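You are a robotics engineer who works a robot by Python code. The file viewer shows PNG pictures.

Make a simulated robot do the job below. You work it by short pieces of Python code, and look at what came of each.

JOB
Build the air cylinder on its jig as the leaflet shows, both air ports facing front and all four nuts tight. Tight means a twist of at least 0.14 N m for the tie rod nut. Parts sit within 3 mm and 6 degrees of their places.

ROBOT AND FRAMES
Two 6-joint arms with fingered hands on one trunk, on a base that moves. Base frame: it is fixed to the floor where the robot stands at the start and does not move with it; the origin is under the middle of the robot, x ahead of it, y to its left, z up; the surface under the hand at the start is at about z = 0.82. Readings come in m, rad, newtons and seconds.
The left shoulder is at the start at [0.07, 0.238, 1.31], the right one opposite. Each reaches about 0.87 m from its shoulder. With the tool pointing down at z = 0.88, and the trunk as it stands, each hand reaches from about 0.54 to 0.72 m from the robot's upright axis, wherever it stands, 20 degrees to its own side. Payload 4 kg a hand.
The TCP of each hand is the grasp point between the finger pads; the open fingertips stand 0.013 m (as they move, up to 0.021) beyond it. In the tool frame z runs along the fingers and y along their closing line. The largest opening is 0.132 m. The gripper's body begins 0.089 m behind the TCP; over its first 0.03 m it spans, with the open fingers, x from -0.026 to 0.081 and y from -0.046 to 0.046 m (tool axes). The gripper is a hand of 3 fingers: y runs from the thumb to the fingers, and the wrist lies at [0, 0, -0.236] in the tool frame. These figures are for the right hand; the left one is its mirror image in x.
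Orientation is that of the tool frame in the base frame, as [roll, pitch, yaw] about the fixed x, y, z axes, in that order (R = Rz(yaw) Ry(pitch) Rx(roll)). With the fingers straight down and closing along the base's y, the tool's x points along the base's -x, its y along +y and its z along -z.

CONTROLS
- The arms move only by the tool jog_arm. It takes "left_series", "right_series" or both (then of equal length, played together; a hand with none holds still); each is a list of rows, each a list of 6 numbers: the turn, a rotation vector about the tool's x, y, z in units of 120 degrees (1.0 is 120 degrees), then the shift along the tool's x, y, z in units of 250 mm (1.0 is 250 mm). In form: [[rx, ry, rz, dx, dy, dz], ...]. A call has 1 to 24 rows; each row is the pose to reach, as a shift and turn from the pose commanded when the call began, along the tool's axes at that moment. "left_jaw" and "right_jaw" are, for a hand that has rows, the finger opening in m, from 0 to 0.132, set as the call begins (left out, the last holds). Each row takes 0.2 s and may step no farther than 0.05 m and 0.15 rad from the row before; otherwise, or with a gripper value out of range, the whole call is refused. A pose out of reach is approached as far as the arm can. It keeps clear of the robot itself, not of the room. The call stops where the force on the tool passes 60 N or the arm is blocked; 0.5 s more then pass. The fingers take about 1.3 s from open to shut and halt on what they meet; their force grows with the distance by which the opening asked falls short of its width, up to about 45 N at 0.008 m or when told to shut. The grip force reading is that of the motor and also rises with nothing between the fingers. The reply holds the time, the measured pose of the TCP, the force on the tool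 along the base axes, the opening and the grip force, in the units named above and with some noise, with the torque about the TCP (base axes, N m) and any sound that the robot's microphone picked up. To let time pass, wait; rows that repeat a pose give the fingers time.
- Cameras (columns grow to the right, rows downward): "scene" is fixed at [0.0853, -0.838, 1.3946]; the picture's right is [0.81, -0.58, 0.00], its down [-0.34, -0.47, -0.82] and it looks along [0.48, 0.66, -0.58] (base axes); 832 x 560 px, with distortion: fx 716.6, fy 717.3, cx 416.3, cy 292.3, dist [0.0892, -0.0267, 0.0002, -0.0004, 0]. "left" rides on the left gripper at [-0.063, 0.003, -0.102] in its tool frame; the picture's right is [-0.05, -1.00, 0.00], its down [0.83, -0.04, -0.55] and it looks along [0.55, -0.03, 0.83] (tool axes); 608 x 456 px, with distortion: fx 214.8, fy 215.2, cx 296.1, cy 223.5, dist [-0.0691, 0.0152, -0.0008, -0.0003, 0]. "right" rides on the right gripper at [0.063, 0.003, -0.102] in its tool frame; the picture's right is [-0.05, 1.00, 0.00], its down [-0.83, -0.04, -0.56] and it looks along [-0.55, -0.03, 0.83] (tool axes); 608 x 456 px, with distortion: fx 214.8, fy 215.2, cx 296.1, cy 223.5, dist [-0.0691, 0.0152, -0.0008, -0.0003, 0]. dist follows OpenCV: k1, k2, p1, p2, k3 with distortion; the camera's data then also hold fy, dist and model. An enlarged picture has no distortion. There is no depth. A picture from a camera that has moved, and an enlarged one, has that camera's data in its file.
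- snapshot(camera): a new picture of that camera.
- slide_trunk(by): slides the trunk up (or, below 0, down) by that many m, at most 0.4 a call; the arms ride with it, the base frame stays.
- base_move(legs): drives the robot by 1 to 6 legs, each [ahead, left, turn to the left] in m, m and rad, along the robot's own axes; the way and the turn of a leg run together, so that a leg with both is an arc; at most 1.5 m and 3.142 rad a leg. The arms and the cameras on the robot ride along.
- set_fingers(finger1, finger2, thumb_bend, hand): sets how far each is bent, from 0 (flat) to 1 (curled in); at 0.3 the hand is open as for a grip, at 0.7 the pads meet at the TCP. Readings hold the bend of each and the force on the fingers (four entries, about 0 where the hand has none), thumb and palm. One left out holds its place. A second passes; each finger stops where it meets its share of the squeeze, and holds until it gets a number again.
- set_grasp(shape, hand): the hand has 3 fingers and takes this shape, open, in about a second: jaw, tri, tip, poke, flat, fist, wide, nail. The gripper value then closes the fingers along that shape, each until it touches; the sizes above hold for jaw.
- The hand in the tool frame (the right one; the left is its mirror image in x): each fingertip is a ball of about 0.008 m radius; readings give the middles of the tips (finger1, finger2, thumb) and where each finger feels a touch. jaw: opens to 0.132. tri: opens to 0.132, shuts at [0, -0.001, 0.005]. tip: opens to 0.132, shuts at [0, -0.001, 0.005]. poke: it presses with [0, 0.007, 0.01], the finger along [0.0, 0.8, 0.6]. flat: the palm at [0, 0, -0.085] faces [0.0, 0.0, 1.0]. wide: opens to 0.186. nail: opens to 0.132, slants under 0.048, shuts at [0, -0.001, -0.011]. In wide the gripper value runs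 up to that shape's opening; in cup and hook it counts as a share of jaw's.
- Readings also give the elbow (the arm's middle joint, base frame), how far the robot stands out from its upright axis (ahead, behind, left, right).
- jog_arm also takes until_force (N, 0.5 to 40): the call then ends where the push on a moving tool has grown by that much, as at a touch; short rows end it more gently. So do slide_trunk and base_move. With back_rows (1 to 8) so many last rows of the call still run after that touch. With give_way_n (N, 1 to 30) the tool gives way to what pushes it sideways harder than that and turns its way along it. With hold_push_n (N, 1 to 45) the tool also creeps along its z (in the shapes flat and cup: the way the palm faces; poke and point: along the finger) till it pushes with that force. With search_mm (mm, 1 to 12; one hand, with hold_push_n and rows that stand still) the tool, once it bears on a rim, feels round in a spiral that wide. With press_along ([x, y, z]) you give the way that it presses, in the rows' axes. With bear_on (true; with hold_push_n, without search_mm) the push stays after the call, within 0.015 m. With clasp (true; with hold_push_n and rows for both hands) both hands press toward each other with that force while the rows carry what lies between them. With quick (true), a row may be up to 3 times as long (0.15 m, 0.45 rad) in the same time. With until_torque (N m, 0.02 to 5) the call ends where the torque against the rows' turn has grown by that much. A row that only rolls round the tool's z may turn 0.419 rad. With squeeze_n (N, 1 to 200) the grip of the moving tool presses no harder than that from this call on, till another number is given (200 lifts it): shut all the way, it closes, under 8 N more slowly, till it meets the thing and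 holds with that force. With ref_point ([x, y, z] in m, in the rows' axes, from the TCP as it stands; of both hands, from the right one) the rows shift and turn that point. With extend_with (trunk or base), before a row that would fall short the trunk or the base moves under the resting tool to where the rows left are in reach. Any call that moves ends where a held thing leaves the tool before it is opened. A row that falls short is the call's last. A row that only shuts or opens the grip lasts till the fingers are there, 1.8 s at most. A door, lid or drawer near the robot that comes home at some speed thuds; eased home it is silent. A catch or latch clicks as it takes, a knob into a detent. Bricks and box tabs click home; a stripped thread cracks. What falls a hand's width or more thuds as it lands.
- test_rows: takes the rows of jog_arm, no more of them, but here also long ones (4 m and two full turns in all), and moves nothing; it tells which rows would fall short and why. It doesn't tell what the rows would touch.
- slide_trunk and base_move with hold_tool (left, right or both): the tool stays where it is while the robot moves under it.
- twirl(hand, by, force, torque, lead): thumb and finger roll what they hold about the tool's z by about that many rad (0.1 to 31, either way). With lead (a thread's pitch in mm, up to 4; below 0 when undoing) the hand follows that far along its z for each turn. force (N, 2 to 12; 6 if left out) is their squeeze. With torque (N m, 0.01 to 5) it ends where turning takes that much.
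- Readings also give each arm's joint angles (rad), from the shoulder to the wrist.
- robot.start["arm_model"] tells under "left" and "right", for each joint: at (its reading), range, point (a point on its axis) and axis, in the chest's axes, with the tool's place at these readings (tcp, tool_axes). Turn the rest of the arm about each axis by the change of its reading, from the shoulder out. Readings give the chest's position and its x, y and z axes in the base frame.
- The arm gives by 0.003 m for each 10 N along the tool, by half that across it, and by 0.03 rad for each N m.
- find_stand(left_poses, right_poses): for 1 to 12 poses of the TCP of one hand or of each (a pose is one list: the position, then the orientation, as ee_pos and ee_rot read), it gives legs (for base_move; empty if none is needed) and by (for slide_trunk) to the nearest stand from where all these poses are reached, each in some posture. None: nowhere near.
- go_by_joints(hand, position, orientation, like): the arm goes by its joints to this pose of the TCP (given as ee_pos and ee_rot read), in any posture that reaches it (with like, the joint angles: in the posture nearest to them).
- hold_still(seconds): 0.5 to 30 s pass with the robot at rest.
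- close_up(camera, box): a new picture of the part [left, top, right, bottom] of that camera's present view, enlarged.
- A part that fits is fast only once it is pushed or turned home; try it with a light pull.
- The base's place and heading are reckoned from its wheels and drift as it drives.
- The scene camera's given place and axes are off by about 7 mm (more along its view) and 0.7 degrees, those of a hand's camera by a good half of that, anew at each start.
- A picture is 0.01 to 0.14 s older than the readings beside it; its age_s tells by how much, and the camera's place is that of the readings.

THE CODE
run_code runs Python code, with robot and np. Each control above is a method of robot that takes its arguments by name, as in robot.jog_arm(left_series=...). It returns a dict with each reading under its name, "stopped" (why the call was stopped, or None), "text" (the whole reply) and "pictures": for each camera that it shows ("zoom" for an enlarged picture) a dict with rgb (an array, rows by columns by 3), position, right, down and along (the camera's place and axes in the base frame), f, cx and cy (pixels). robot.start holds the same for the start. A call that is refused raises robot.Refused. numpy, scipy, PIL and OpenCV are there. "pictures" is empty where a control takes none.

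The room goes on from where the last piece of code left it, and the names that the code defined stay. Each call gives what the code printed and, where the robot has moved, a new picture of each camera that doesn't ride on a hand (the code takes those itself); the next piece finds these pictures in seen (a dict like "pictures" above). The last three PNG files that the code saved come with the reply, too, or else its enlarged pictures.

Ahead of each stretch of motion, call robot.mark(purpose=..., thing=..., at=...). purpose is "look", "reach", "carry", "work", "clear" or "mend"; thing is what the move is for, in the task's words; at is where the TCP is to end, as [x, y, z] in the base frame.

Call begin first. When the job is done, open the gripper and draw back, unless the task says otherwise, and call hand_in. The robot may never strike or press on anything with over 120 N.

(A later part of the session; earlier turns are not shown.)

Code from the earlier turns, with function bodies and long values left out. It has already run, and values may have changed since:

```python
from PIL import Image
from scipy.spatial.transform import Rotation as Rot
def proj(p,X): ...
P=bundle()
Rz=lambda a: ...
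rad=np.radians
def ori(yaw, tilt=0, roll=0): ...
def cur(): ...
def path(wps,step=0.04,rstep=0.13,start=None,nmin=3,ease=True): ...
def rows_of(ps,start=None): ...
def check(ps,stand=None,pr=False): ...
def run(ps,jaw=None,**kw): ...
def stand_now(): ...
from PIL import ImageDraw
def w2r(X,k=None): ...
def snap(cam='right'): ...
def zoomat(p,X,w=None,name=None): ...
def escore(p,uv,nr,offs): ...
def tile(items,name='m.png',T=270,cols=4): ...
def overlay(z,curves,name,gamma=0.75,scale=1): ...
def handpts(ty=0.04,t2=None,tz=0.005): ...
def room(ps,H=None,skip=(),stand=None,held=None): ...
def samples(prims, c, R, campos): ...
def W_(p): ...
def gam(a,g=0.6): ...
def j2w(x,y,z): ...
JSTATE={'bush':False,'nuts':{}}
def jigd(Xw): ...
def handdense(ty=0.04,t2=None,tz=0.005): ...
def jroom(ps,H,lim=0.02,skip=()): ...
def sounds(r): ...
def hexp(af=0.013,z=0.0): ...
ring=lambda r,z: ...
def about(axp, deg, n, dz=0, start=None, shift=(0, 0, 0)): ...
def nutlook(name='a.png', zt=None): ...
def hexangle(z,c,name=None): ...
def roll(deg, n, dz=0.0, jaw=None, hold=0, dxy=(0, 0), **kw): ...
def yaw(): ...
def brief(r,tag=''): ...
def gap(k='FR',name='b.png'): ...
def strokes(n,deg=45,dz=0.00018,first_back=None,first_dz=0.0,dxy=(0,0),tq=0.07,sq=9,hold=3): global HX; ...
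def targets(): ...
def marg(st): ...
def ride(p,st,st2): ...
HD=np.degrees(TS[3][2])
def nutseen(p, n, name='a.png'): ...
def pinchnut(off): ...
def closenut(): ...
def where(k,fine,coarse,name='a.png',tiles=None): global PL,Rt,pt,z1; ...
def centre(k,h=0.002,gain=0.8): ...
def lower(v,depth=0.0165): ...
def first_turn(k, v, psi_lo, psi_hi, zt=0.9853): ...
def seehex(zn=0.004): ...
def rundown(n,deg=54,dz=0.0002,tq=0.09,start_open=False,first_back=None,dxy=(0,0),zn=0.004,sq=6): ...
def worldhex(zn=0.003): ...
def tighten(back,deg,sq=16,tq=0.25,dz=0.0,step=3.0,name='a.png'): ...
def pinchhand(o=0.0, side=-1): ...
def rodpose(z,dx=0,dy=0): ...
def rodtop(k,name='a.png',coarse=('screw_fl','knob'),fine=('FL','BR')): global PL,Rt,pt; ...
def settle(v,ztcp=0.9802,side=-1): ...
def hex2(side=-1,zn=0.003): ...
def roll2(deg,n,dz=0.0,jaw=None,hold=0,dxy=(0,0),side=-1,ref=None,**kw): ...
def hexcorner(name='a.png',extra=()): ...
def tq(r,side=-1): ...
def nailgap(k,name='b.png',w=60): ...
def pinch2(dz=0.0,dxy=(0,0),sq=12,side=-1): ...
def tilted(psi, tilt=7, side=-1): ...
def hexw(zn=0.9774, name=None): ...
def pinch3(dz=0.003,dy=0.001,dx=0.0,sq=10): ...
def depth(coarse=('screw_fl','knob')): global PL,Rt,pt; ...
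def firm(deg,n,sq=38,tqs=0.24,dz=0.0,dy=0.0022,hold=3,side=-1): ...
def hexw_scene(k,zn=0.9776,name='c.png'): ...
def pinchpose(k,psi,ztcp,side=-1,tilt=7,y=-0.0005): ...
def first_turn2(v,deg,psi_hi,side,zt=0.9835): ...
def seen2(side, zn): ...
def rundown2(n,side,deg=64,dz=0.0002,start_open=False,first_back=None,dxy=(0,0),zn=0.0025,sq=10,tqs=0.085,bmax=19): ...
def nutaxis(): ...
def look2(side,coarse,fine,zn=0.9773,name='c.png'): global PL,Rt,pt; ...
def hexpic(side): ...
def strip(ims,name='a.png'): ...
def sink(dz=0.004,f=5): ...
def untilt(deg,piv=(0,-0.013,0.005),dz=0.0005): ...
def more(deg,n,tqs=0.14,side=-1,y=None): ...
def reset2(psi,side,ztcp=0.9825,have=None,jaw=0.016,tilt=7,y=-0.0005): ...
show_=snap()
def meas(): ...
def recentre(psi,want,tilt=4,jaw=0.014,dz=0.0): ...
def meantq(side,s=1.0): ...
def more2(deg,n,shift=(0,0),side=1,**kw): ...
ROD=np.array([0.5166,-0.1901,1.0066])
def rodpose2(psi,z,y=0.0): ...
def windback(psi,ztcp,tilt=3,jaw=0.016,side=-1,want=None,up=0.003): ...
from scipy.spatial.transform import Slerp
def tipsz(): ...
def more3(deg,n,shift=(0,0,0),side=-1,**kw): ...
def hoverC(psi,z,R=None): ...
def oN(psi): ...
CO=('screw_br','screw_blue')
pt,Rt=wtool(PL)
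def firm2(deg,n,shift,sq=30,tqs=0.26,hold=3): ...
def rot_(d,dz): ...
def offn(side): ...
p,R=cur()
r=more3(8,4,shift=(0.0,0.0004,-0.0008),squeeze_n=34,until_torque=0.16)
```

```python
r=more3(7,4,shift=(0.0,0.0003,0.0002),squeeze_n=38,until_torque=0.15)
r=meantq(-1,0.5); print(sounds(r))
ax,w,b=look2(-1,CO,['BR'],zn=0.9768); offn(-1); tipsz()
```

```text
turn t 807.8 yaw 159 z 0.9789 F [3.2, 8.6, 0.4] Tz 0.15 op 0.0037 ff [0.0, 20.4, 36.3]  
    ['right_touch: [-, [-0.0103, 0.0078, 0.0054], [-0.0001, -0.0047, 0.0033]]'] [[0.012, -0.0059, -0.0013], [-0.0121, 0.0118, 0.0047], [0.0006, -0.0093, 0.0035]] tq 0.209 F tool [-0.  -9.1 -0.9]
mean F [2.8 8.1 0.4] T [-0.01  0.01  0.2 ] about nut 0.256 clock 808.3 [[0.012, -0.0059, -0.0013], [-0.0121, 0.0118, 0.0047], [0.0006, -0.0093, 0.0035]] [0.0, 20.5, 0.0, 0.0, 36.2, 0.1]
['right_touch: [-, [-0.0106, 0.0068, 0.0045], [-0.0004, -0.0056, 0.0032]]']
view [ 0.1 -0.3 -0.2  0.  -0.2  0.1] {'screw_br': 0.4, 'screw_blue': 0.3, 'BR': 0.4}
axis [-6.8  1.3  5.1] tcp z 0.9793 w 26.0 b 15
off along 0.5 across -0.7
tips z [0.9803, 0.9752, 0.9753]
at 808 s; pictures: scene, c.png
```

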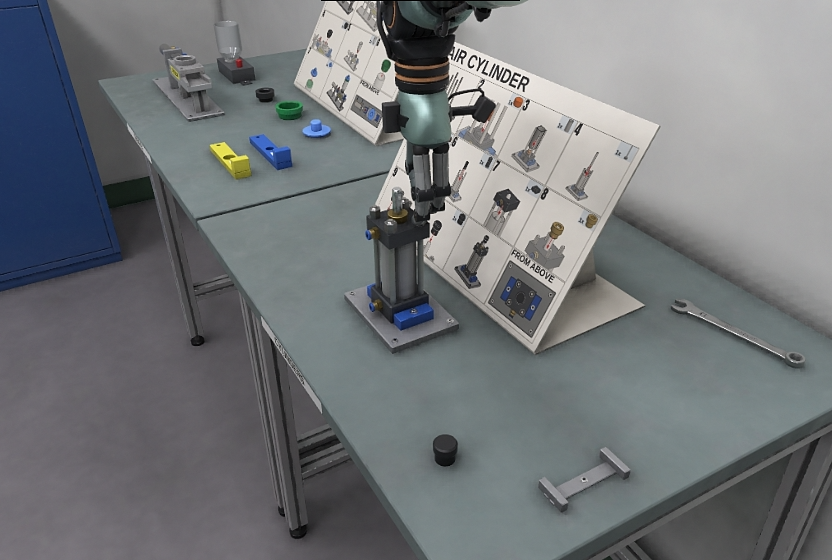

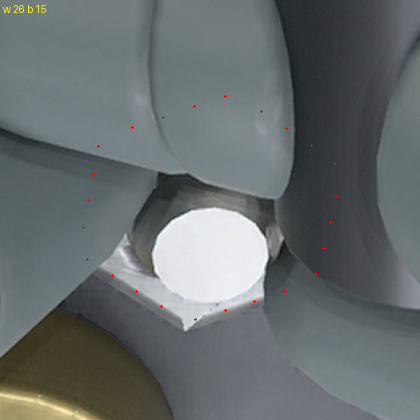

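```python
robot.mark(purpose='clear',thing='tie rod nut',at=[float(x) for x in cur()[0]+[0,0,0.004]])
p,R=cur(); h=R@np.array([0.0,-0.0042,0]); h[2]=0
r=run([(p+h*0.6,R),(p+h+[0,0,0.001],R),(p+h+[0,0,0.004],R)],jaw=0.017); brief(r,'open'); print(sounds(r),r['right_fingertips'])
ax,w,b=look2(-1,CO,['BR'],zn=0.9768); offn(-1); tipsz()
JSTATE['nuts']={'FR':0.977,'BL':0.977,'FL':0.977,'BR':0.977}
p,R=cur(); S=stand_now(); g=pinchpose('FL',322,0.9845,-1,tilt=3.5,y=-0.0004)
WP=[(p+[0,0,0.014],tilted(160,2)),(p+[0.001,0.002,0.036],ori(176-HD)),(np.r_[w2r(ROD)[:2]+[0.008,0.0],1.03],ori(225-HD)),(np.r_[w2r(ROD)[:2]*0.3+g[0][:2]*0.7,1.029],ori(285-HD)),(g[0]+[0,0,0.03],ori(316-HD)),(g[0]+[0,0,0.012],tilted(322,3)),g]
PS=path(WP,step=0.016,rstep=0.14)
dense=[((1-s)*a[0]+s*b[0],Slerp([0,1],Rot.from_matrix([a[1],b[1]]))(s).as_matrix()) for a,b in zip(PS,PS[1:]) for s in (0,.33,.66)]
print(len(PS),check(PS)); print(jroom(dense,handdense(0.017),lim=0.012)); print(room(PS,H=handpts(0.017),skip=('table',)))
print(check([pinchpose('FL',psi,0.979,-1,tilt=3.5) for psi in (322,310,296)]))
```

```text
open t 809.4 yaw 159 z 0.9831 F [0.6, 0.4, -0.7] Tz 0.02 op 0.0177 ff [0.1, 0.0, 0.0]  
[] [[0.0118, 0.0134, 0.0042], [-0.0121, 0.0166, 0.0048], [-0.0007, -0.0171, 0.0046]]
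view [ 0.6 -0.1 -0.1 -0.1 -1.1 -0.2] {'screw_br': 0.1, 'screw_blue': 0.3, 'BR': 0.1}
axis [-7.1  0.9  5. ] tcp z 0.9819 w 28.0 b 17
off along 1.5 across -0.6
tips z [0.9785, 0.978, 0.9763]
25 [0.75, 0.77, 0.69, 0.65, 0.66, 0.67, 0.7, 0.73, 0.76, 0.78, 0.79, 0.77, 0.76, 0.74, 0.73, 0.71, 0.7, 0.68, 0.67, 0.65, 0.62, 0.48, 0.4, 0.37, 0.36]
{'BR': (0.007, 0), 'nBR': (0.0056, 0), 'rod': (0.0092, 19), 'FL': (0.0053, 71), 'nFL': (0.0022, 71), 'cap': (0.0079, 71), 'port': (0.0089, 71)}
{}
[0.35, 0.56, 0.61]
at 809 s; pictures: scene, c.png
```

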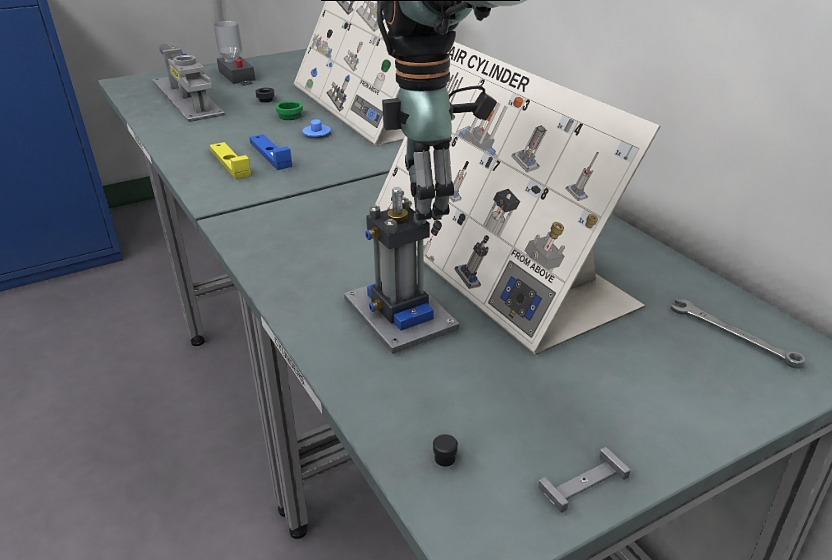

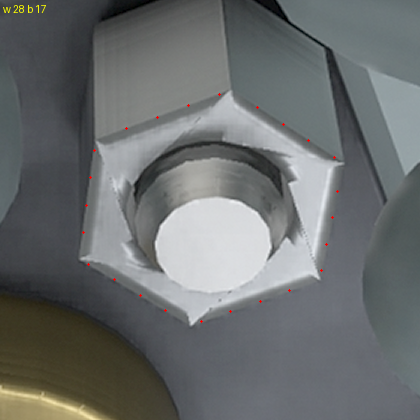

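```python
g=pinchpose('FL',322,0.9915,-1,tilt=3.5,y=-0.0004)
WP=WP[:4]+[(g[0]+[0,0,0.024],ori(315-HD)@Rot.from_rotvec([rad(-1),0,0]).as_matrix()),(g[0]+[0,0,0.008],tilted(322,3.5)),g]
PS=path(WP,step=0.016,rstep=0.142)
dense=[((1-s)*a[0]+s*b[0],Slerp([0,1],Rot.from_matrix([a[1],b[1]]))(s).as_matrix()) for a,b in zip(PS,PS[1:]) for s in (0,.33,.66)]
print(len(PS),min(check(PS)),jroom(dense,handdense(0.017),lim=0.012))
t=robot.test_rows(right_series=rows_of(PS[:24],cur()))['text']; print(t[:80])
if t.startswith('every row'):
    robot.mark(purpose='reach',thing='tie rod nut',at=[float(x) for x in g[0]])
    r=run(PS); brief(r,'at FL'); print(sounds(r),np.round((cur()[0]-g[0])*1e3,1),r['right_joint angles'])
    KK='FL'; p_=snap(); Image.fromarray(gam(p_['rgb'],0.7)).save('b.png')
    for n in ['screw_fl','screw_fr','screw_br','screw_blue','knob','FL','BL','FR','BR']: print(n,np.round(proj(W_(p_),P[n][None])[0]))
```

```text
24 0.38 {'BR': (0.0071, 0), 'nBR': (0.0056, 0), 'rod': (0.0092, 17), 'FL': (0.007, 68), 'nFL': (0.0059, 68)}
every row is in reach
right fingertips at the last pose, as now bent (base frame
at FL t 814.6 yaw 321 z 0.9926 F [0.2, 0.6, -0.3] Tz 0.03 op 0.0178 ff [0.0, 0.0, 0.1]  
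[] [-1.7  0.5  1.1] [-0.264, 1.031, 0.0, 1.607, -2.15, 1.271, -2.604]
screw_fl [306. 116.]
screw_fr [226. 179.]
screw_br [268. 222.]
screw_blue [260. 198.]
knob [110. 236.]
FL [292. 219.]
BL [327. 257.]
FR [244. 250.]
BR [281. 282.]
at 815 s; pictures: scene, b.png
```

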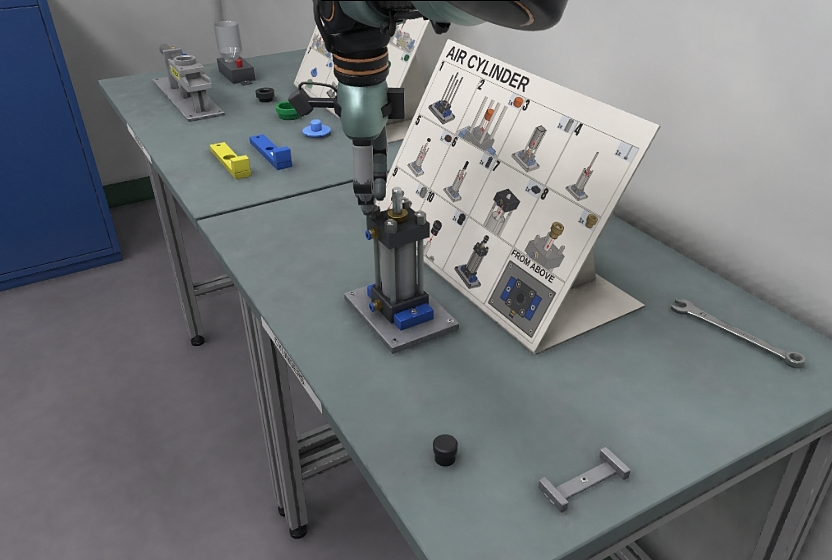

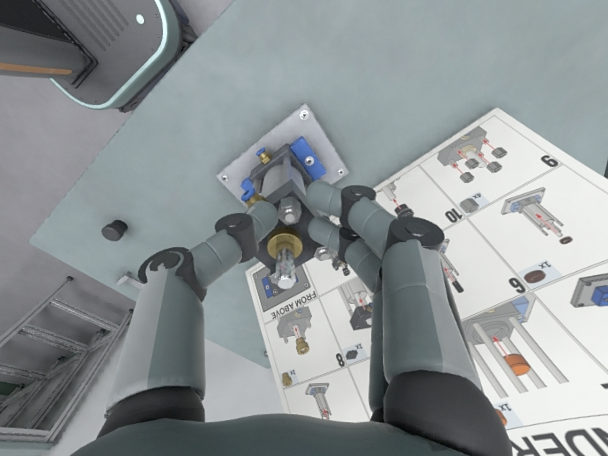

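```python
CO=('screw_fl','screw_fr')
ax,w,b=look2(-1,CO,['FL'],zn=0.977); offn(-1); tipsz()
def settle(psi,ztcp,tilt,want,n=4):
    p,R=cur(); c=p+R@nutaxis(); Rg=tilted(psi,tilt); g=c-Rg@np.array([want[0],want[1],0.005]); g[2]=p[2]+ztcp-pt[2]
    ps=[(np.r_[(p+(g-p)*min(1,2*(i+1)/n))[:2],p[2]+(g[2]-p[2])*s],Rg) for i,s in enumerate(np.sin(np.linspace(0,np.pi/2,n+1)[1:])**1.5)]
    r=run(ps); brief(r,'down'); print('   ',sounds(r),r['right_fingertips']); return r
```

```text
view [-0.4  0.5 -0.1  1.3  0.5 -0. ] {'screw_fl': 0.3, 'screw_fr': 0.4, 'FL': 0.1}
axis [-7.1 -2.   4.9] tcp z 0.9914 w 3.0 b 10
off along -1.1 across -1.5
tips z [0.9874, 0.9874, 0.9858]
at 815 s; pictures: c.png
```

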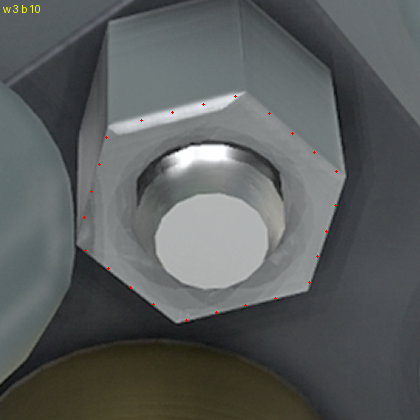

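```python
def hexfine(p,k,zn=0.977,w=36,lo=True):
    c=np.r_[P[k][:2],zn]; z=zoomat(p,c-[0,0,0.004],w); pw=W_(z); best=[]
    g=np.arange(-12,13,1.); offs=np.stack(np.meshgrid(g,g),-1).reshape(-1,2)
    for a in np.arange(0,60,0.5):
        R=Rz(rad(a+30)); X,T=samples(hexp(0.0129),c,R,pw['position']); Xw=c+X@R.T; uv=proj(pw,Xw); t=proj(pw,Xw+1e-4*T@R.T)-uv; t/=np.linalg.norm(t,axis=1,keepdims=True); nr=np.stack([t[:,1],-t[:,0]],1)
        s=escore(z,uv,nr,offs); best.append((s.max(),a,offs[s.argmax()],uv))
    s,a,o,uv=max(best,key=lambda b:b[0]); return a,(z,(uv+o).mean(0),uv+o,'%s w %.1f'%(k,a))
ps_=snap('scene'); ARCH={815:ps_}; items=[]; ZA={}
for k in ('FR','BR','BL'):
    a,it=hexfine(ps_,k); items.append(it); ZA[k]=it[0]; print(k,a)
tile(items,'a.png',T=400,cols=3)
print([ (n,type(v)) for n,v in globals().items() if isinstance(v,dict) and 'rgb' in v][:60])
```

```text
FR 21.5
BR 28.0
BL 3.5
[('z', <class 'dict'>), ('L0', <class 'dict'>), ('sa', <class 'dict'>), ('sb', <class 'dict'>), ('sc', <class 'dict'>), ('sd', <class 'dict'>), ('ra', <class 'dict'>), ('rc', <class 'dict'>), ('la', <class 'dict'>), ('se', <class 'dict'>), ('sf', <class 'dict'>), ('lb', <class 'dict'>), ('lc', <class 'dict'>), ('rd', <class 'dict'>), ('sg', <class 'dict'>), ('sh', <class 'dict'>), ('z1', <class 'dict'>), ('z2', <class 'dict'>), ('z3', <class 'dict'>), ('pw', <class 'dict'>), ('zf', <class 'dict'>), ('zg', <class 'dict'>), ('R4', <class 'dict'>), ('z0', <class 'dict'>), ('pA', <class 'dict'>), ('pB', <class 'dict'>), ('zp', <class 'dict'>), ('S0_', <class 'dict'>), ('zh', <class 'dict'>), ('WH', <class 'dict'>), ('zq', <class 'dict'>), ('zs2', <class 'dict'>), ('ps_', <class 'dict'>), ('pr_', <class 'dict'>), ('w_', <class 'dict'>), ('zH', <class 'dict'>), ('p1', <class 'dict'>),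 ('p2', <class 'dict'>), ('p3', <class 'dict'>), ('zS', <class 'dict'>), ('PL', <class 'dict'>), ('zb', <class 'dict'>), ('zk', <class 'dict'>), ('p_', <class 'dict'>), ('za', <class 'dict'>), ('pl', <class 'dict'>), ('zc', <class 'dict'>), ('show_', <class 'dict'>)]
at 815 s; pictures: a.png
```

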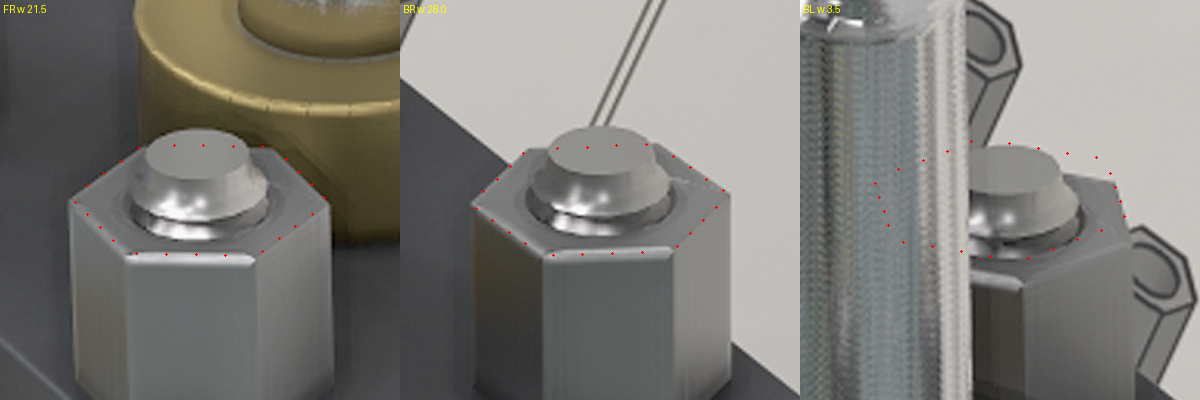

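```python
def hexold(p,k,zn=0.977):
    c=np.r_[P[k][:2],zn]; pw=W_(p); uv0=proj(pw,c[None])[0]; print(k,uv0,p.get('stand'),p.get('cam'))
    return uv0
print(show_['rgb'].shape)
uv=hexold(show_,'BL'); im=Image.fromarray(gam(show_['rgb'],0.7)); x,y=uv
c=np.r_[P['BL'][:2],0.977]; S_=12; A=im.crop((int(x)-20,int(y)-20,int(x)+20,int(y)+20)).resize((480,480),Image.BICUBIC); M=Image.new('RGB',(1440,480))
for i,w in enumerate((57,3,9)):
    B=A.copy(); d=ImageDraw.Draw(B); X=c+np.array([[0.00745*np.cos(rad(w+60*j)),0.00745*np.sin(rad(w+60*j)),0] for j in range(7)]); q=(proj(W_(show_),X)+.5-[int(x)-20,int(y)-20])*S_
    d.line([tuple(u) for u in q],fill=(255,0,0)); d.text((4,4),str(w)); M.paste(B,(480*i,0))
M.save('a.png')
z=zoomat(ps_,c-[0,0,0.004],30); overlay(z,[c+np.array([[0.00745*np.cos(rad(w+60*j)),0.00745*np.sin(rad(w+60*j)),dz] for j in range(6) for dz in np.arange(0,-0.012,-0.001)]) for w in (57,3,9)],'b.png',gamma=0.6,scale=1.5)
```

```text
(456, 608, 3)
BL [233.622  152.2682] 3 right
at 815 s; pictures: a.png, b.png
```

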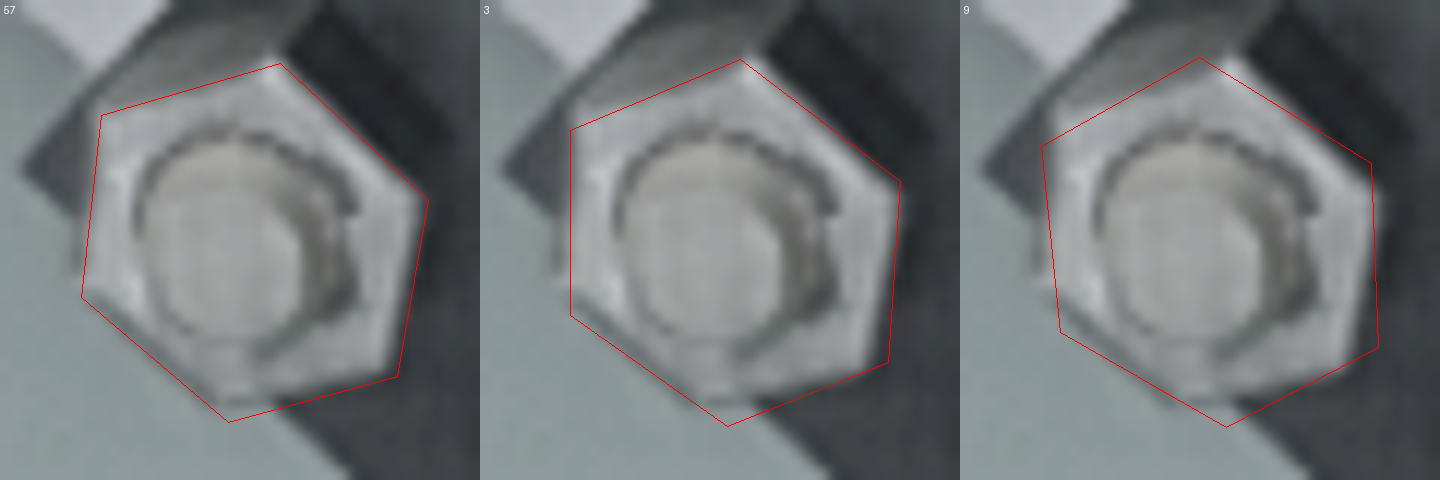

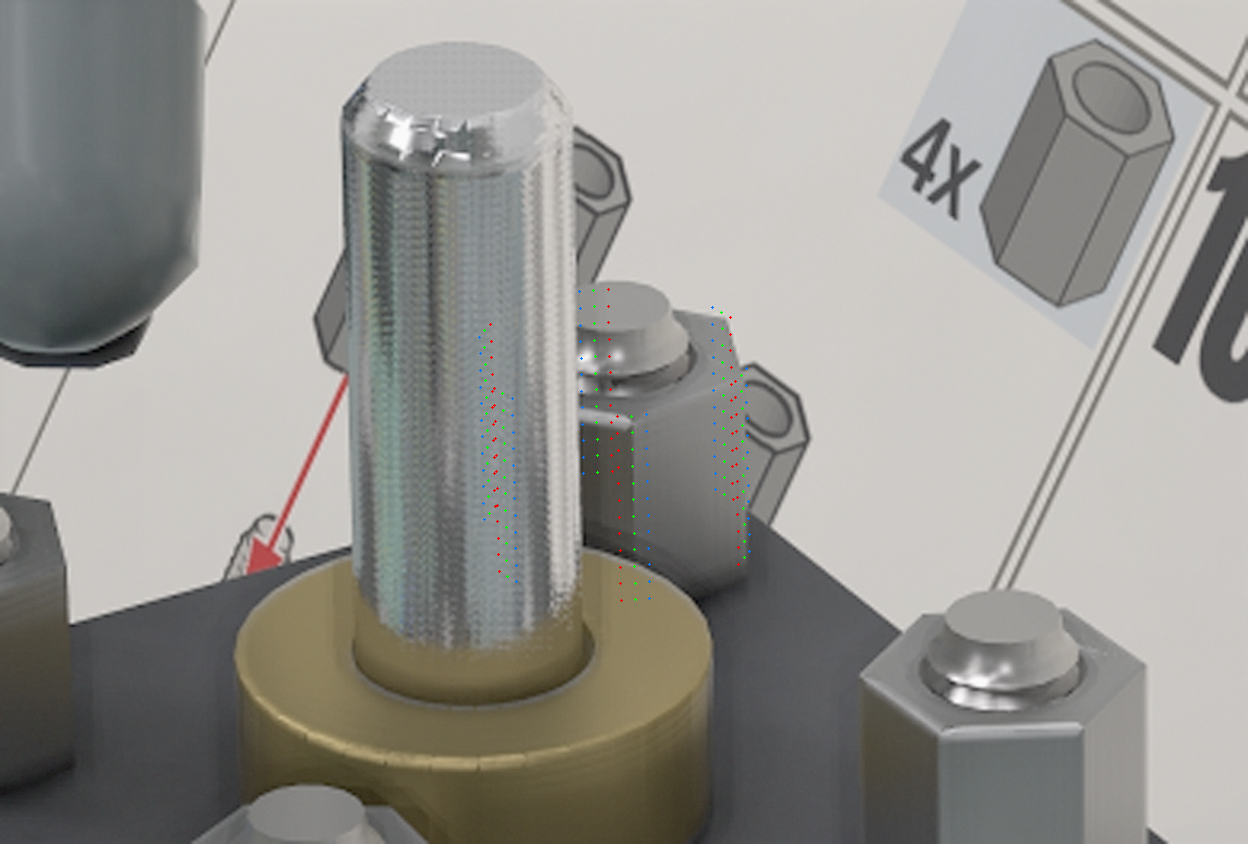

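```python
robot.mark(purpose='reach',thing='tie rod nut',at=[float(x) for x in cur()[0]+[0,0,-0.0105]])
r=settle(327.7,0.9808,3.5,(-0.006,-0.0003))
ax,w,b=look2(-1,CO,['FL'],zn=0.977); offn(-1); tipsz()
ps_=snap('scene'); z=zoomat(ps_,P['FL']+[0,0,-0.006],36); Image.fromarray(gam(z['rgb'],0.6)).save('b.png')
```

```text
down t 815.8 yaw 327 z 0.9801 F [0.2, 0.3, -1.1] Tz -0.02 op 0.0178 ff [0.0, 0.0, 0.0]  
    [] [[0.0118, 0.0162, 0.005], [-0.0122, 0.0161, 0.005], [-0.0007, -0.0171, 0.0046]]
view [-0.2  0.4  0.1  0.5  0.4 -0.3] {'screw_fl': 0.7, 'screw_fr': 0.4, 'FL': 0.1}
axis [-5.8 -0.9  4.9] tcp z 0.9795 w 3.0 b 4
off along -0.5 across 0.1
tips z [0.9755, 0.9754, 0.9739]
at 816 s; pictures: scene, c.png, b.png
```

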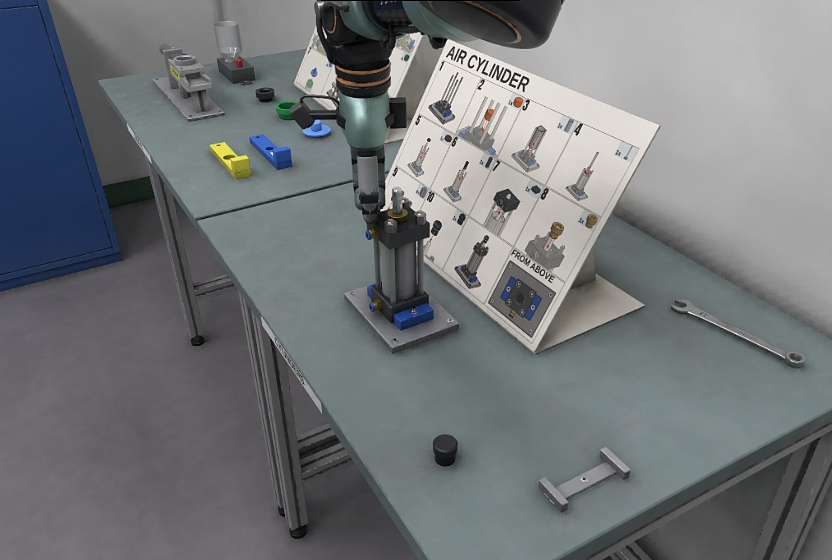

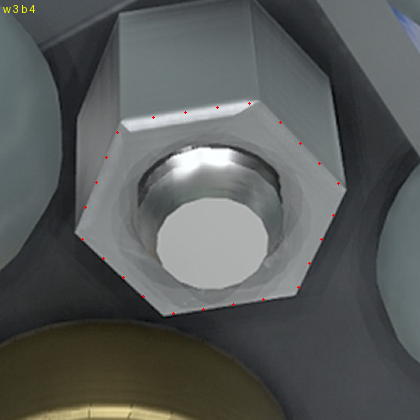

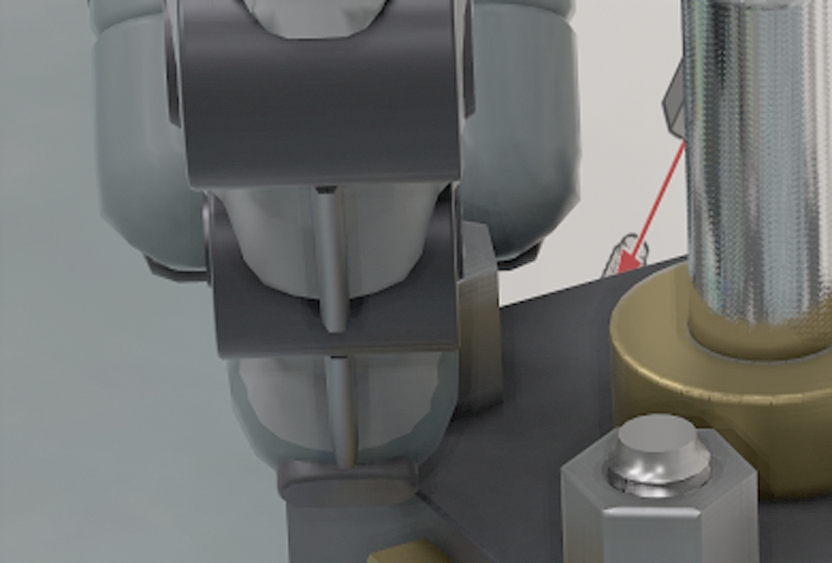

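```python
robot.mark(purpose='work',thing='tie rod nut',at=[float(x) for x in cur()[0]])
p,R=cur(); r=run([(p+[0,0,0.0017],R)]*2); brief(r,'up'); depth(CO)
if pt[2]>0.9802:
    p,R=cur(); r=run([(p,R)]*3,jaw=0.002,squeeze_n=4); brief(r,'close'); print(sounds(r),r['right_fingertips'])
ax,w,b=look2(-1,CO,['FL'],zn=0.977); offn(-1); tipsz()
```

```text
up t 816.2 yaw 327 z 0.9811 F [-0.4, 0.3, 1.2] Tz 0.02 op 0.0178 ff [0.1, 0.0, 0.0]  
view [ 0.5  0.5  0.3  1.2 -0.7 -0.3] {'screw_fl': 0.5, 'screw_fr': 0.1}
axis [-5.8 -0.5  5. ] tcp 0.9815 tips z [0.9775, 0.9775, 0.9759]
close t 817.7 yaw 327 z 0.9811 F [-0.1, -2.4, 0.3] Tz 0.0 op 0.0025 ff [0.0, 3.3, 4.5]  
['right_touch: [-, [-0.0085, 0.0058, 0.0065], [-0.0023, -0.0067, 0.0047]]'] [[0.0114, 0.006, 0.0036], [-0.0113, 0.0119, 0.0065], [-0.0003, -0.0122, 0.0042]]
view [ 0.3  0.4  0.1  1.2 -0.8 -0.2] {'screw_fl': 0.5, 'screw_fr': 0.2, 'FL': 0.2}
axis [-5.9 -0.2  5. ] tcp z 0.9815 w 3.0 b 4
off along -0.0 across 0.0
tips z [0.9782, 0.9757, 0.9766]
at 818 s; pictures: scene, c.png
```

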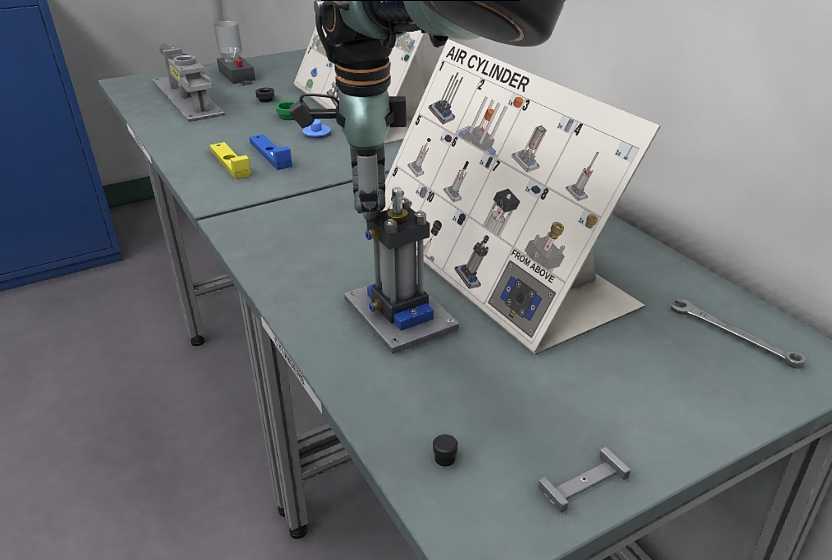

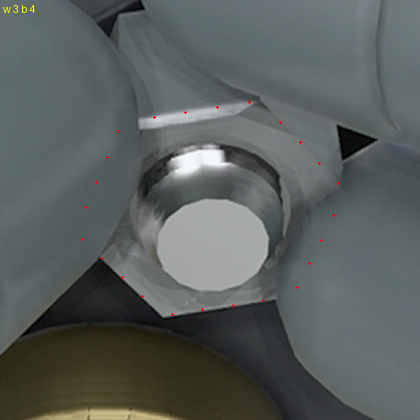

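```python
p,R=cur(); r=run([(p+[0,0,-0.0012],R),(p+[0,0,-0.0024],R),(p+[0,0,-0.0026],R)]); brief(r,'down'); print(sounds(r),r['right_fingertips'])
ax,w,b=look2(-1,CO,['FL'],zn=0.977); offn(-1); tipsz()
if pt[2]<0.9803 and r['right_fingertips'][1][1]-r['right_fingertips'][2][1]>0.021:
    r=firm2(11,3,(0.0,0.0011,0.0009+max(0,pt[2]-0.9796)),sq=30,tqs=0.26)
    ax,w,b=look2(-1,CO,['FL'],zn=0.977); offn(-1); tipsz()
```

```text
down t 818.4 yaw 327 z 0.9813 F [-1.6, -1.7, 1.5] Tz 0.0 op 0.0025 ff [0.0, 3.5, 5.4]  
['right_touch: [-, [-0.0089, 0.0056, 0.006], [-0.0035, -0.0062, 0.0047]]'] [[0.0114, 0.006, 0.0036], [-0.0113, 0.0119, 0.0065], [-0.0004, -0.0123, 0.0047]]
view [ 0.3  0.5  0.   1.3 -1.5 -0.1] {'screw_fl': 0.3, 'screw_fr': 0.2, 'FL': 0.3}
axis [-6.  -0.3  5. ] tcp z 0.9811 w 4.0 b 5
off along -0.1 across -0.0
tips z [0.9778, 0.9753, 0.9756]
at 818 s; pictures: scene, c.png
```

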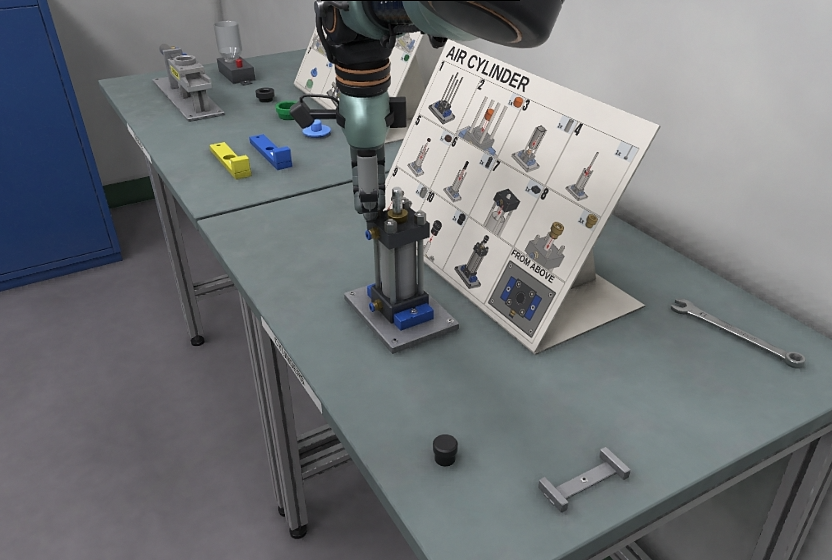

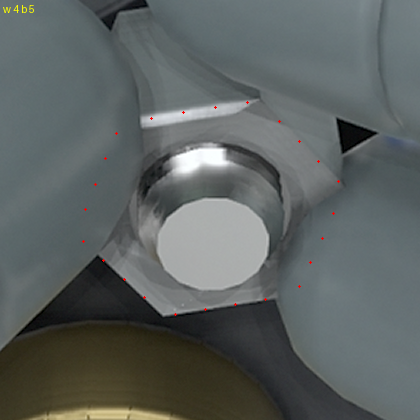

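```python
r=more3(2.5,2,shift=(0,0,0.0012))
ax,w,b=look2(-1,CO,['FL'],zn=0.977); offn(-1); tipsz()
```

```text
turn t 819.1 yaw 325 z 0.9808 F [-1.3, -1.9, 1.6] Tz -0.01 op 0.0025 ff [0.0, 3.8, 5.3]  
    ['right_touch: [-, [-0.0085, 0.006, 0.0061], [-0.0031, -0.0062, 0.0048]]'] [[0.0114, 0.006, 0.0036], [-0.0113, 0.0119, 0.0065], [-0.0004, -0.0123, 0.0047]] tq 0.004 F tool [-0.  -2.2 -1.7]
view [ 0.4  0.4  0.3  0.8 -1.  -0.2] {'screw_fl': 0.6, 'screw_fr': 0.1, 'FL': 0.2}
axis [-5.8 -0.3  5. ] tcp z 0.9803 w 4.0 b 7
off along -0.2 across 0.1
tips z [0.9771, 0.9745, 0.9749]
at 819 s; pictures: scene, c.png
```

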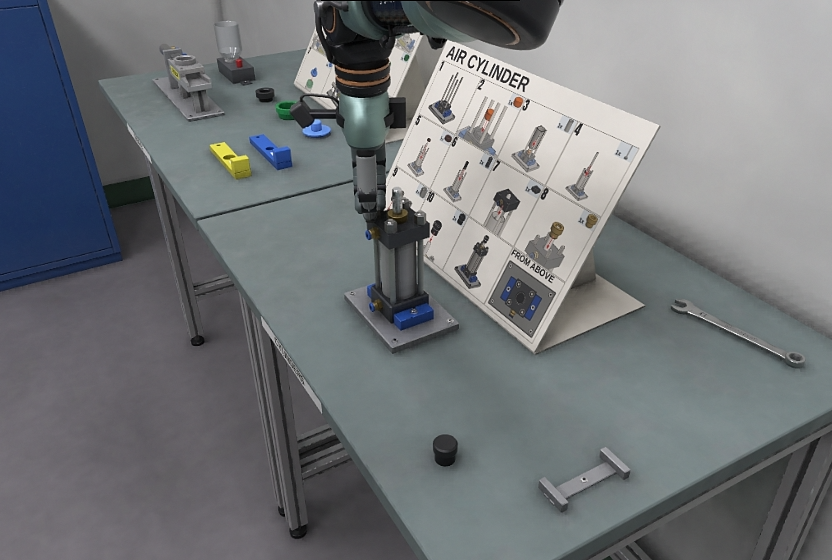

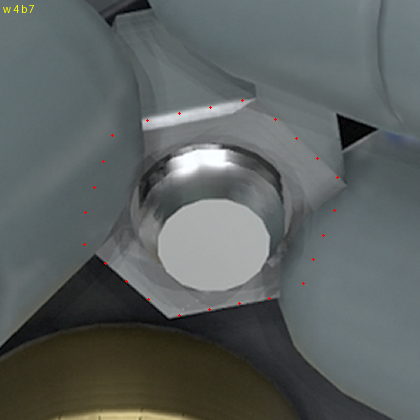

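```python
r=firm2(10,3,(0.0,0.0007,0.0004),sq=30,tqs=0.26)
ax,w,b=look2(-1,CO,['FL'],zn=0.977); offn(-1); tipsz()
```

```text
turn t 820.5 yaw 315 z 0.9794 F [-4.4, -3.5, 1.9] Tz 0.14 op 0.0001 ff [0.0, 17.2, 27.4]  
    ['right_touch: [-, [-0.0095, 0.0074, 0.0074], [-0.0007, -0.0036, 0.0023]]'] [[0.012, -0.0068, -0.0012], [-0.0119, 0.0081, 0.0044], [0.0001, -0.007, 0.0015]] tq 0.174 F tool [ 0.6 -5.5 -2.2]
view [ 0.4  0.5 -0.1  2.  -1.2 -0.2] {'screw_fl': 0.6, 'screw_fr': 0.5, 'FL': 0.2}
axis [-6.4  1.2  5.1] tcp z 0.9784 w 55.0 b 8
off along 0.7 across 0.1
tips z [0.9792, 0.9745, 0.9765]
at 821 s; pictures: scene, c.png
```

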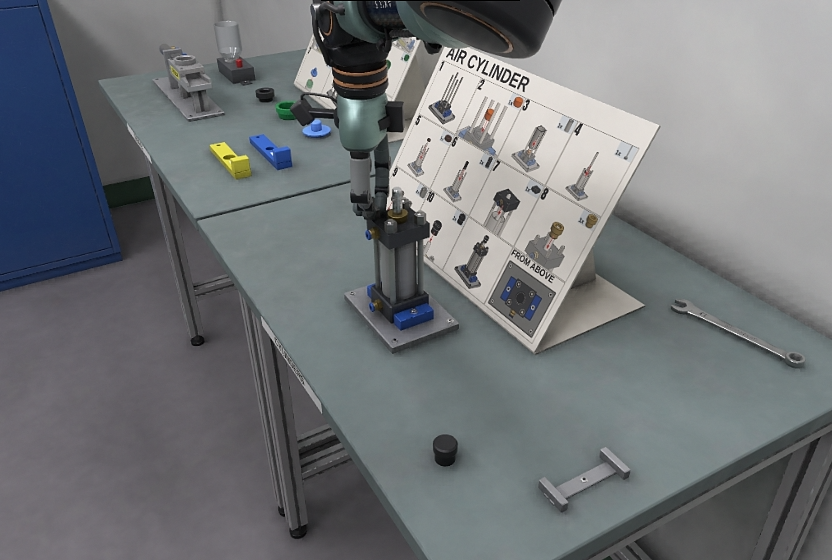

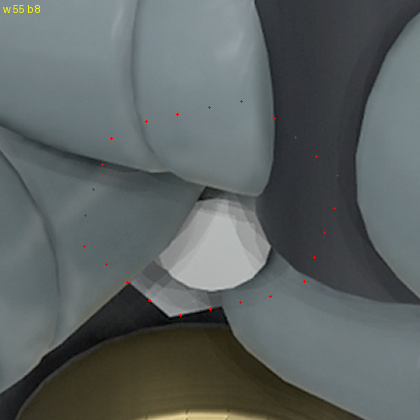

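```python
r=more3(8,4,shift=(0.0,0.0003,-0.0007),squeeze_n=33,until_torque=0.15)
ax,w,b=look2(-1,CO,['FL'],zn=0.977); offn(-1); tipsz()
```

```text
turn t 821.7 yaw 307 z 0.9791 F [-6.3, -5.0, -0.7] Tz 0.12 op 0.0001 ff [0.0, 17.9, 29.2]  
    ['right_touch: [-, [-0.01, 0.0071, 0.0067], [-0.0003, -0.0047, 0.0017]]'] [[0.0125, -0.0075, -0.0018], [-0.0119, 0.0081, 0.0044], [0.0001, -0.007, 0.0015]] tq 0.171 F tool [-0.2 -8.1  0.3]
view [ 0.7  0.1 -0.   0.  -0.9 -0.6] {'screw_fl': 0.8, 'screw_fr': 0.2, 'FL': 0.1}
axis [-6.3  1.2  5.1] tcp z 0.9787 w 50.0 b 11
off along 0.8 across 0.2
tips z [0.9801, 0.9748, 0.9768]
at 822 s; pictures: scene, c.png
```

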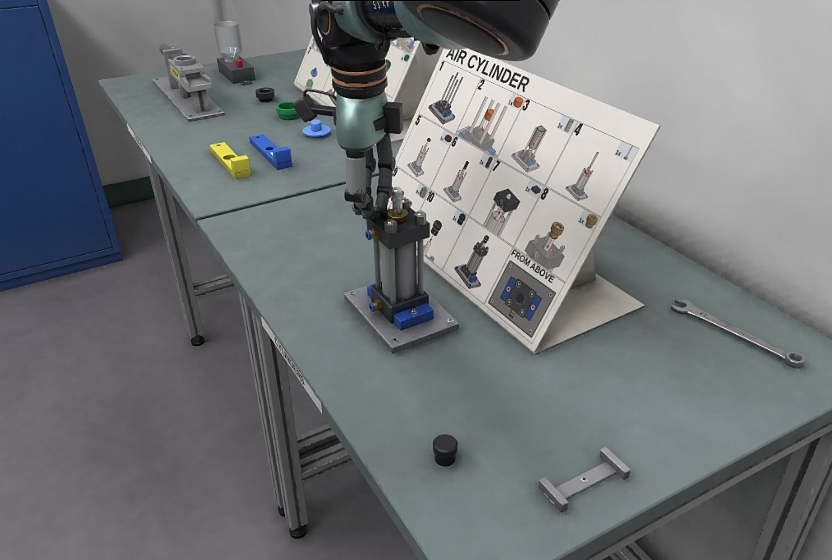

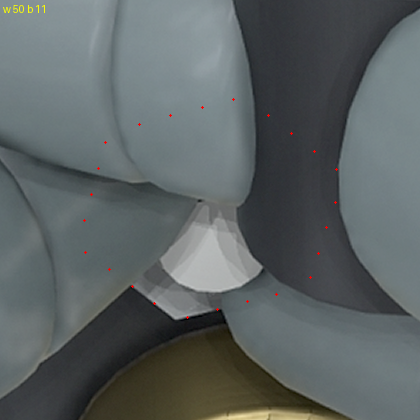

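```python
r=more3(8.5,4,shift=(0.0,0.0,0.0003),squeeze_n=37,until_torque=0.15)
r=meantq(-1,0.5); print(sounds(r))
ax,w,b=look2(-1,CO,['FL'],zn=0.977); offn(-1); tipsz()
```

```text
turn t 822.8 yaw 298 z 0.9801 F [-4.8, -3.5, 2.5] Tz 0.16 op 0.0 ff [0.1, 21.4, 32.6]  
    ['right_touch: [-, [-0.0107, 0.007, 0.0061], [-0.0003, -0.0046, 0.0022]]'] [[0.0125, -0.009, -0.0035], [-0.0113, 0.0101, 0.0051], [-0.0003, -0.0054, 0.0017]] tq 0.199 F tool [-0.8 -5.7 -2.9]
mean F [-4.4 -3.6  1.3] T [ 0.01 -0.09  0.16] about nut 0.197 clock 823.3 [[0.0125, -0.009, -0.0035], [-0.0113, 0.0101, 0.0051], [-0.0003, -0.0054, 0.0017]] [0.1, 22.0, 0.0, 0.1, 33.1, 0.0]
['right_touch: [-, [-0.0103, 0.0072, 0.0058], [0.0002, -0.0033, 0.0021]]']
view [-0.2  0.2 -0.1  1.2  0.5 -0.6] {'screw_fl': 0.8, 'screw_fr': 0.8, 'FL': 0.4}
axis [-6.4  1.4  5.1] tcp z 0.9783 w 43.0 b 13
off along -0.5 across -0.9
tips z [0.9813, 0.9738, 0.9763]
at 823 s; pictures: scene, c.png
```

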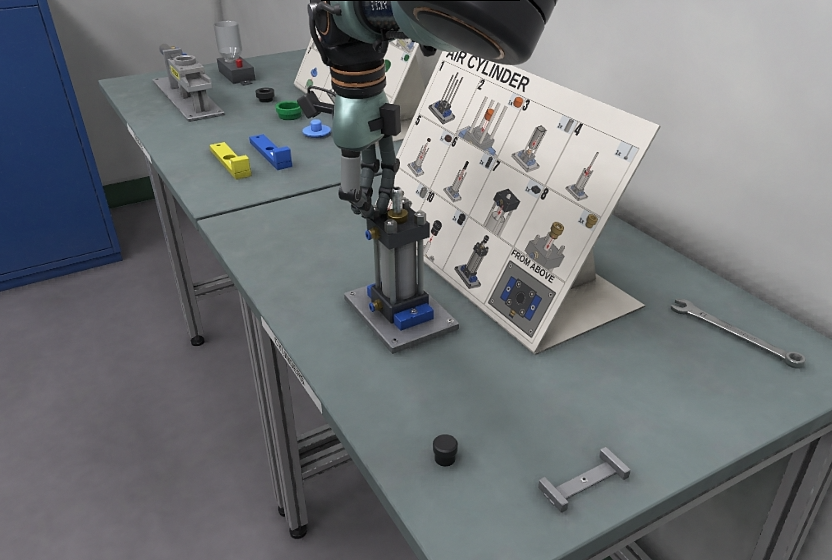

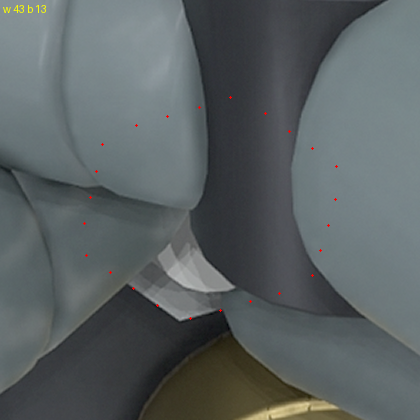

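```python
robot.mark(purpose='clear',thing='tie rod nut',at=[float(x) for x in cur()[0]+[0,0,0.004]])
p,R=cur(); h=R@np.array([0.0003,-0.0025,0]); h[2]=0; c=p+R@nutaxis(); Q=Rz(rad(-1.5)); p2=c+Q@(p-c); R2=Q@R
r=run([(p2+h*0.6,R2),(p2+h+[0,0,0.0015],R2),(p2+h+[0,0,0.005],R2)],jaw=0.017); brief(r,'open'); print(sounds(r),r['right_fingertips'])
ax,w,b=look2(-1,CO,['FL'],zn=0.977); offn(-1); tipsz()
p,R=cur(); g=pinchpose('BL',268,0.9915,-1,tilt=3.5,y=-0.0004)
mid=w2r(j2w(0.0,0.05,0.998))
for WP in ([(p+[0,0,0.014],tilted(296,3.5)),(np.r_[mid[:2],1.0],tilted(280,3.5)),(g[0]+[0,0,0.007],tilted(268,3.5)),g],[(p+[0,0,0.016],tilted(296,3.5)),(p+[0.002,0.003,0.036],tilted(292,3.5)),(np.r_[(p+g[0])[:2]/2+[0,0.004],1.026],tilted(280,3.5)),(g[0]+[0,0,0.022],tilted(269,3.5)),g]):
    PS=path(WP,step=0.014,rstep=0.13)
    dense=[((1-s)*a[0]+s*b[0],Slerp([0,1],Rot.from_matrix([a[1],b[1]]))(s).as_matrix()) for a,b in zip(PS,PS[1:]) for s in (0,.33,.66)]
    print(len(PS),min(check(PS)),jroom(dense,handdense(0.017),lim=0.012),room(PS,H=handpts(0.017),skip=('table',)))
```

```text
open t 824.3 yaw 297 z 0.9838 F [-0.6, 0.6, 0.7] Tz -0.02 op 0.0135 ff [0.0, 0.0, 0.1]  
[] [[0.0118, 0.0061, 0.0019], [-0.0121, 0.0169, 0.0063], [-0.0003, -0.0144, 0.0029]]
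view [ 0.7  0.2  0.1  0.2 -1.4 -0.7] {'screw_fl': 1.3, 'screw_fr': 0.3, 'FL': 0.1}
axis [-6.7  1.3  5. ] tcp z 0.9831 w 43.0 b 14
off along 0.3 across -0.7
tips z [0.9816, 0.9777, 0.9793]
9 0.58 {'rod': (0.0087, 3), 'FL': (0.0054, 0), 'flange': (0.0083, 0), 'nFL': (0.0049, 0), 'BL': (0.0069, 23), 'nBL': (0.0059, 23)} {}
10 0.65 {'rod': (0.0087, 3), 'FL': (0.0047, 0), 'flange': (0.0073, 0), 'nFL': (0.0039, 0), 'BL': (0.0069, 26), 'nBL': (0.0059, 26)} {}
at 824 s; pictures: scene, c.png
```

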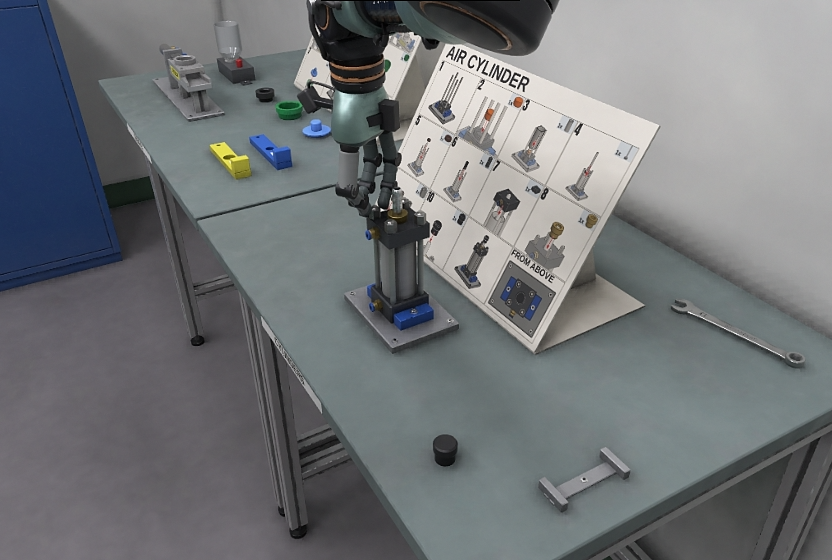

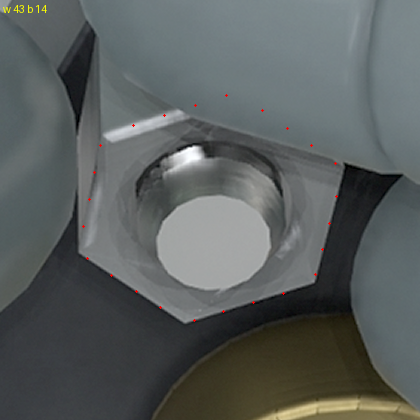

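```python
WP=[(p+[0,0,0.014],tilted(296,3.5)),(np.r_[mid[:2],1.0],tilted(280,3.5)),(g[0]+[0,0,0.007],tilted(268,3.5)),g]
PS=path(WP,step=0.014,rstep=0.13)
robot.mark(purpose='reach',thing='tie rod nut',at=[float(x) for x in g[0]])
r=run(PS); brief(r,'at BL'); print(sounds(r),r['right_fingertips'])
KK='BL'; p_=snap(); Image.fromarray(gam(p_['rgb'],0.7)).save('b.png')
for n in ['screw_fl','screw_fr','screw_br','screw_blue','knob','FL','BL','FR','BR']: print(n,np.round(proj(W_(p_),P[n][None])[0]))
```

```text
at BL t 826.6 yaw 268 z 0.9903 F [0.6, 0.4, -0.5] Tz 0.03 op 0.017 ff [0.0, 0.1, 0.0]  
[] [[0.0116, 0.0157, 0.0054], [-0.0121, 0.0169, 0.0063], [-0.0002, -0.0169, 0.0041]]
screw_fl [228. 114.]
screw_fr [243. 212.]
screw_br [302. 210.]
screw_blue [271. 202.]
knob [232. 303.]
FL [222. 220.]
BL [290. 218.]
FR [233. 268.]
BR [291. 266.]
at 827 s; pictures: scene, b.png
```

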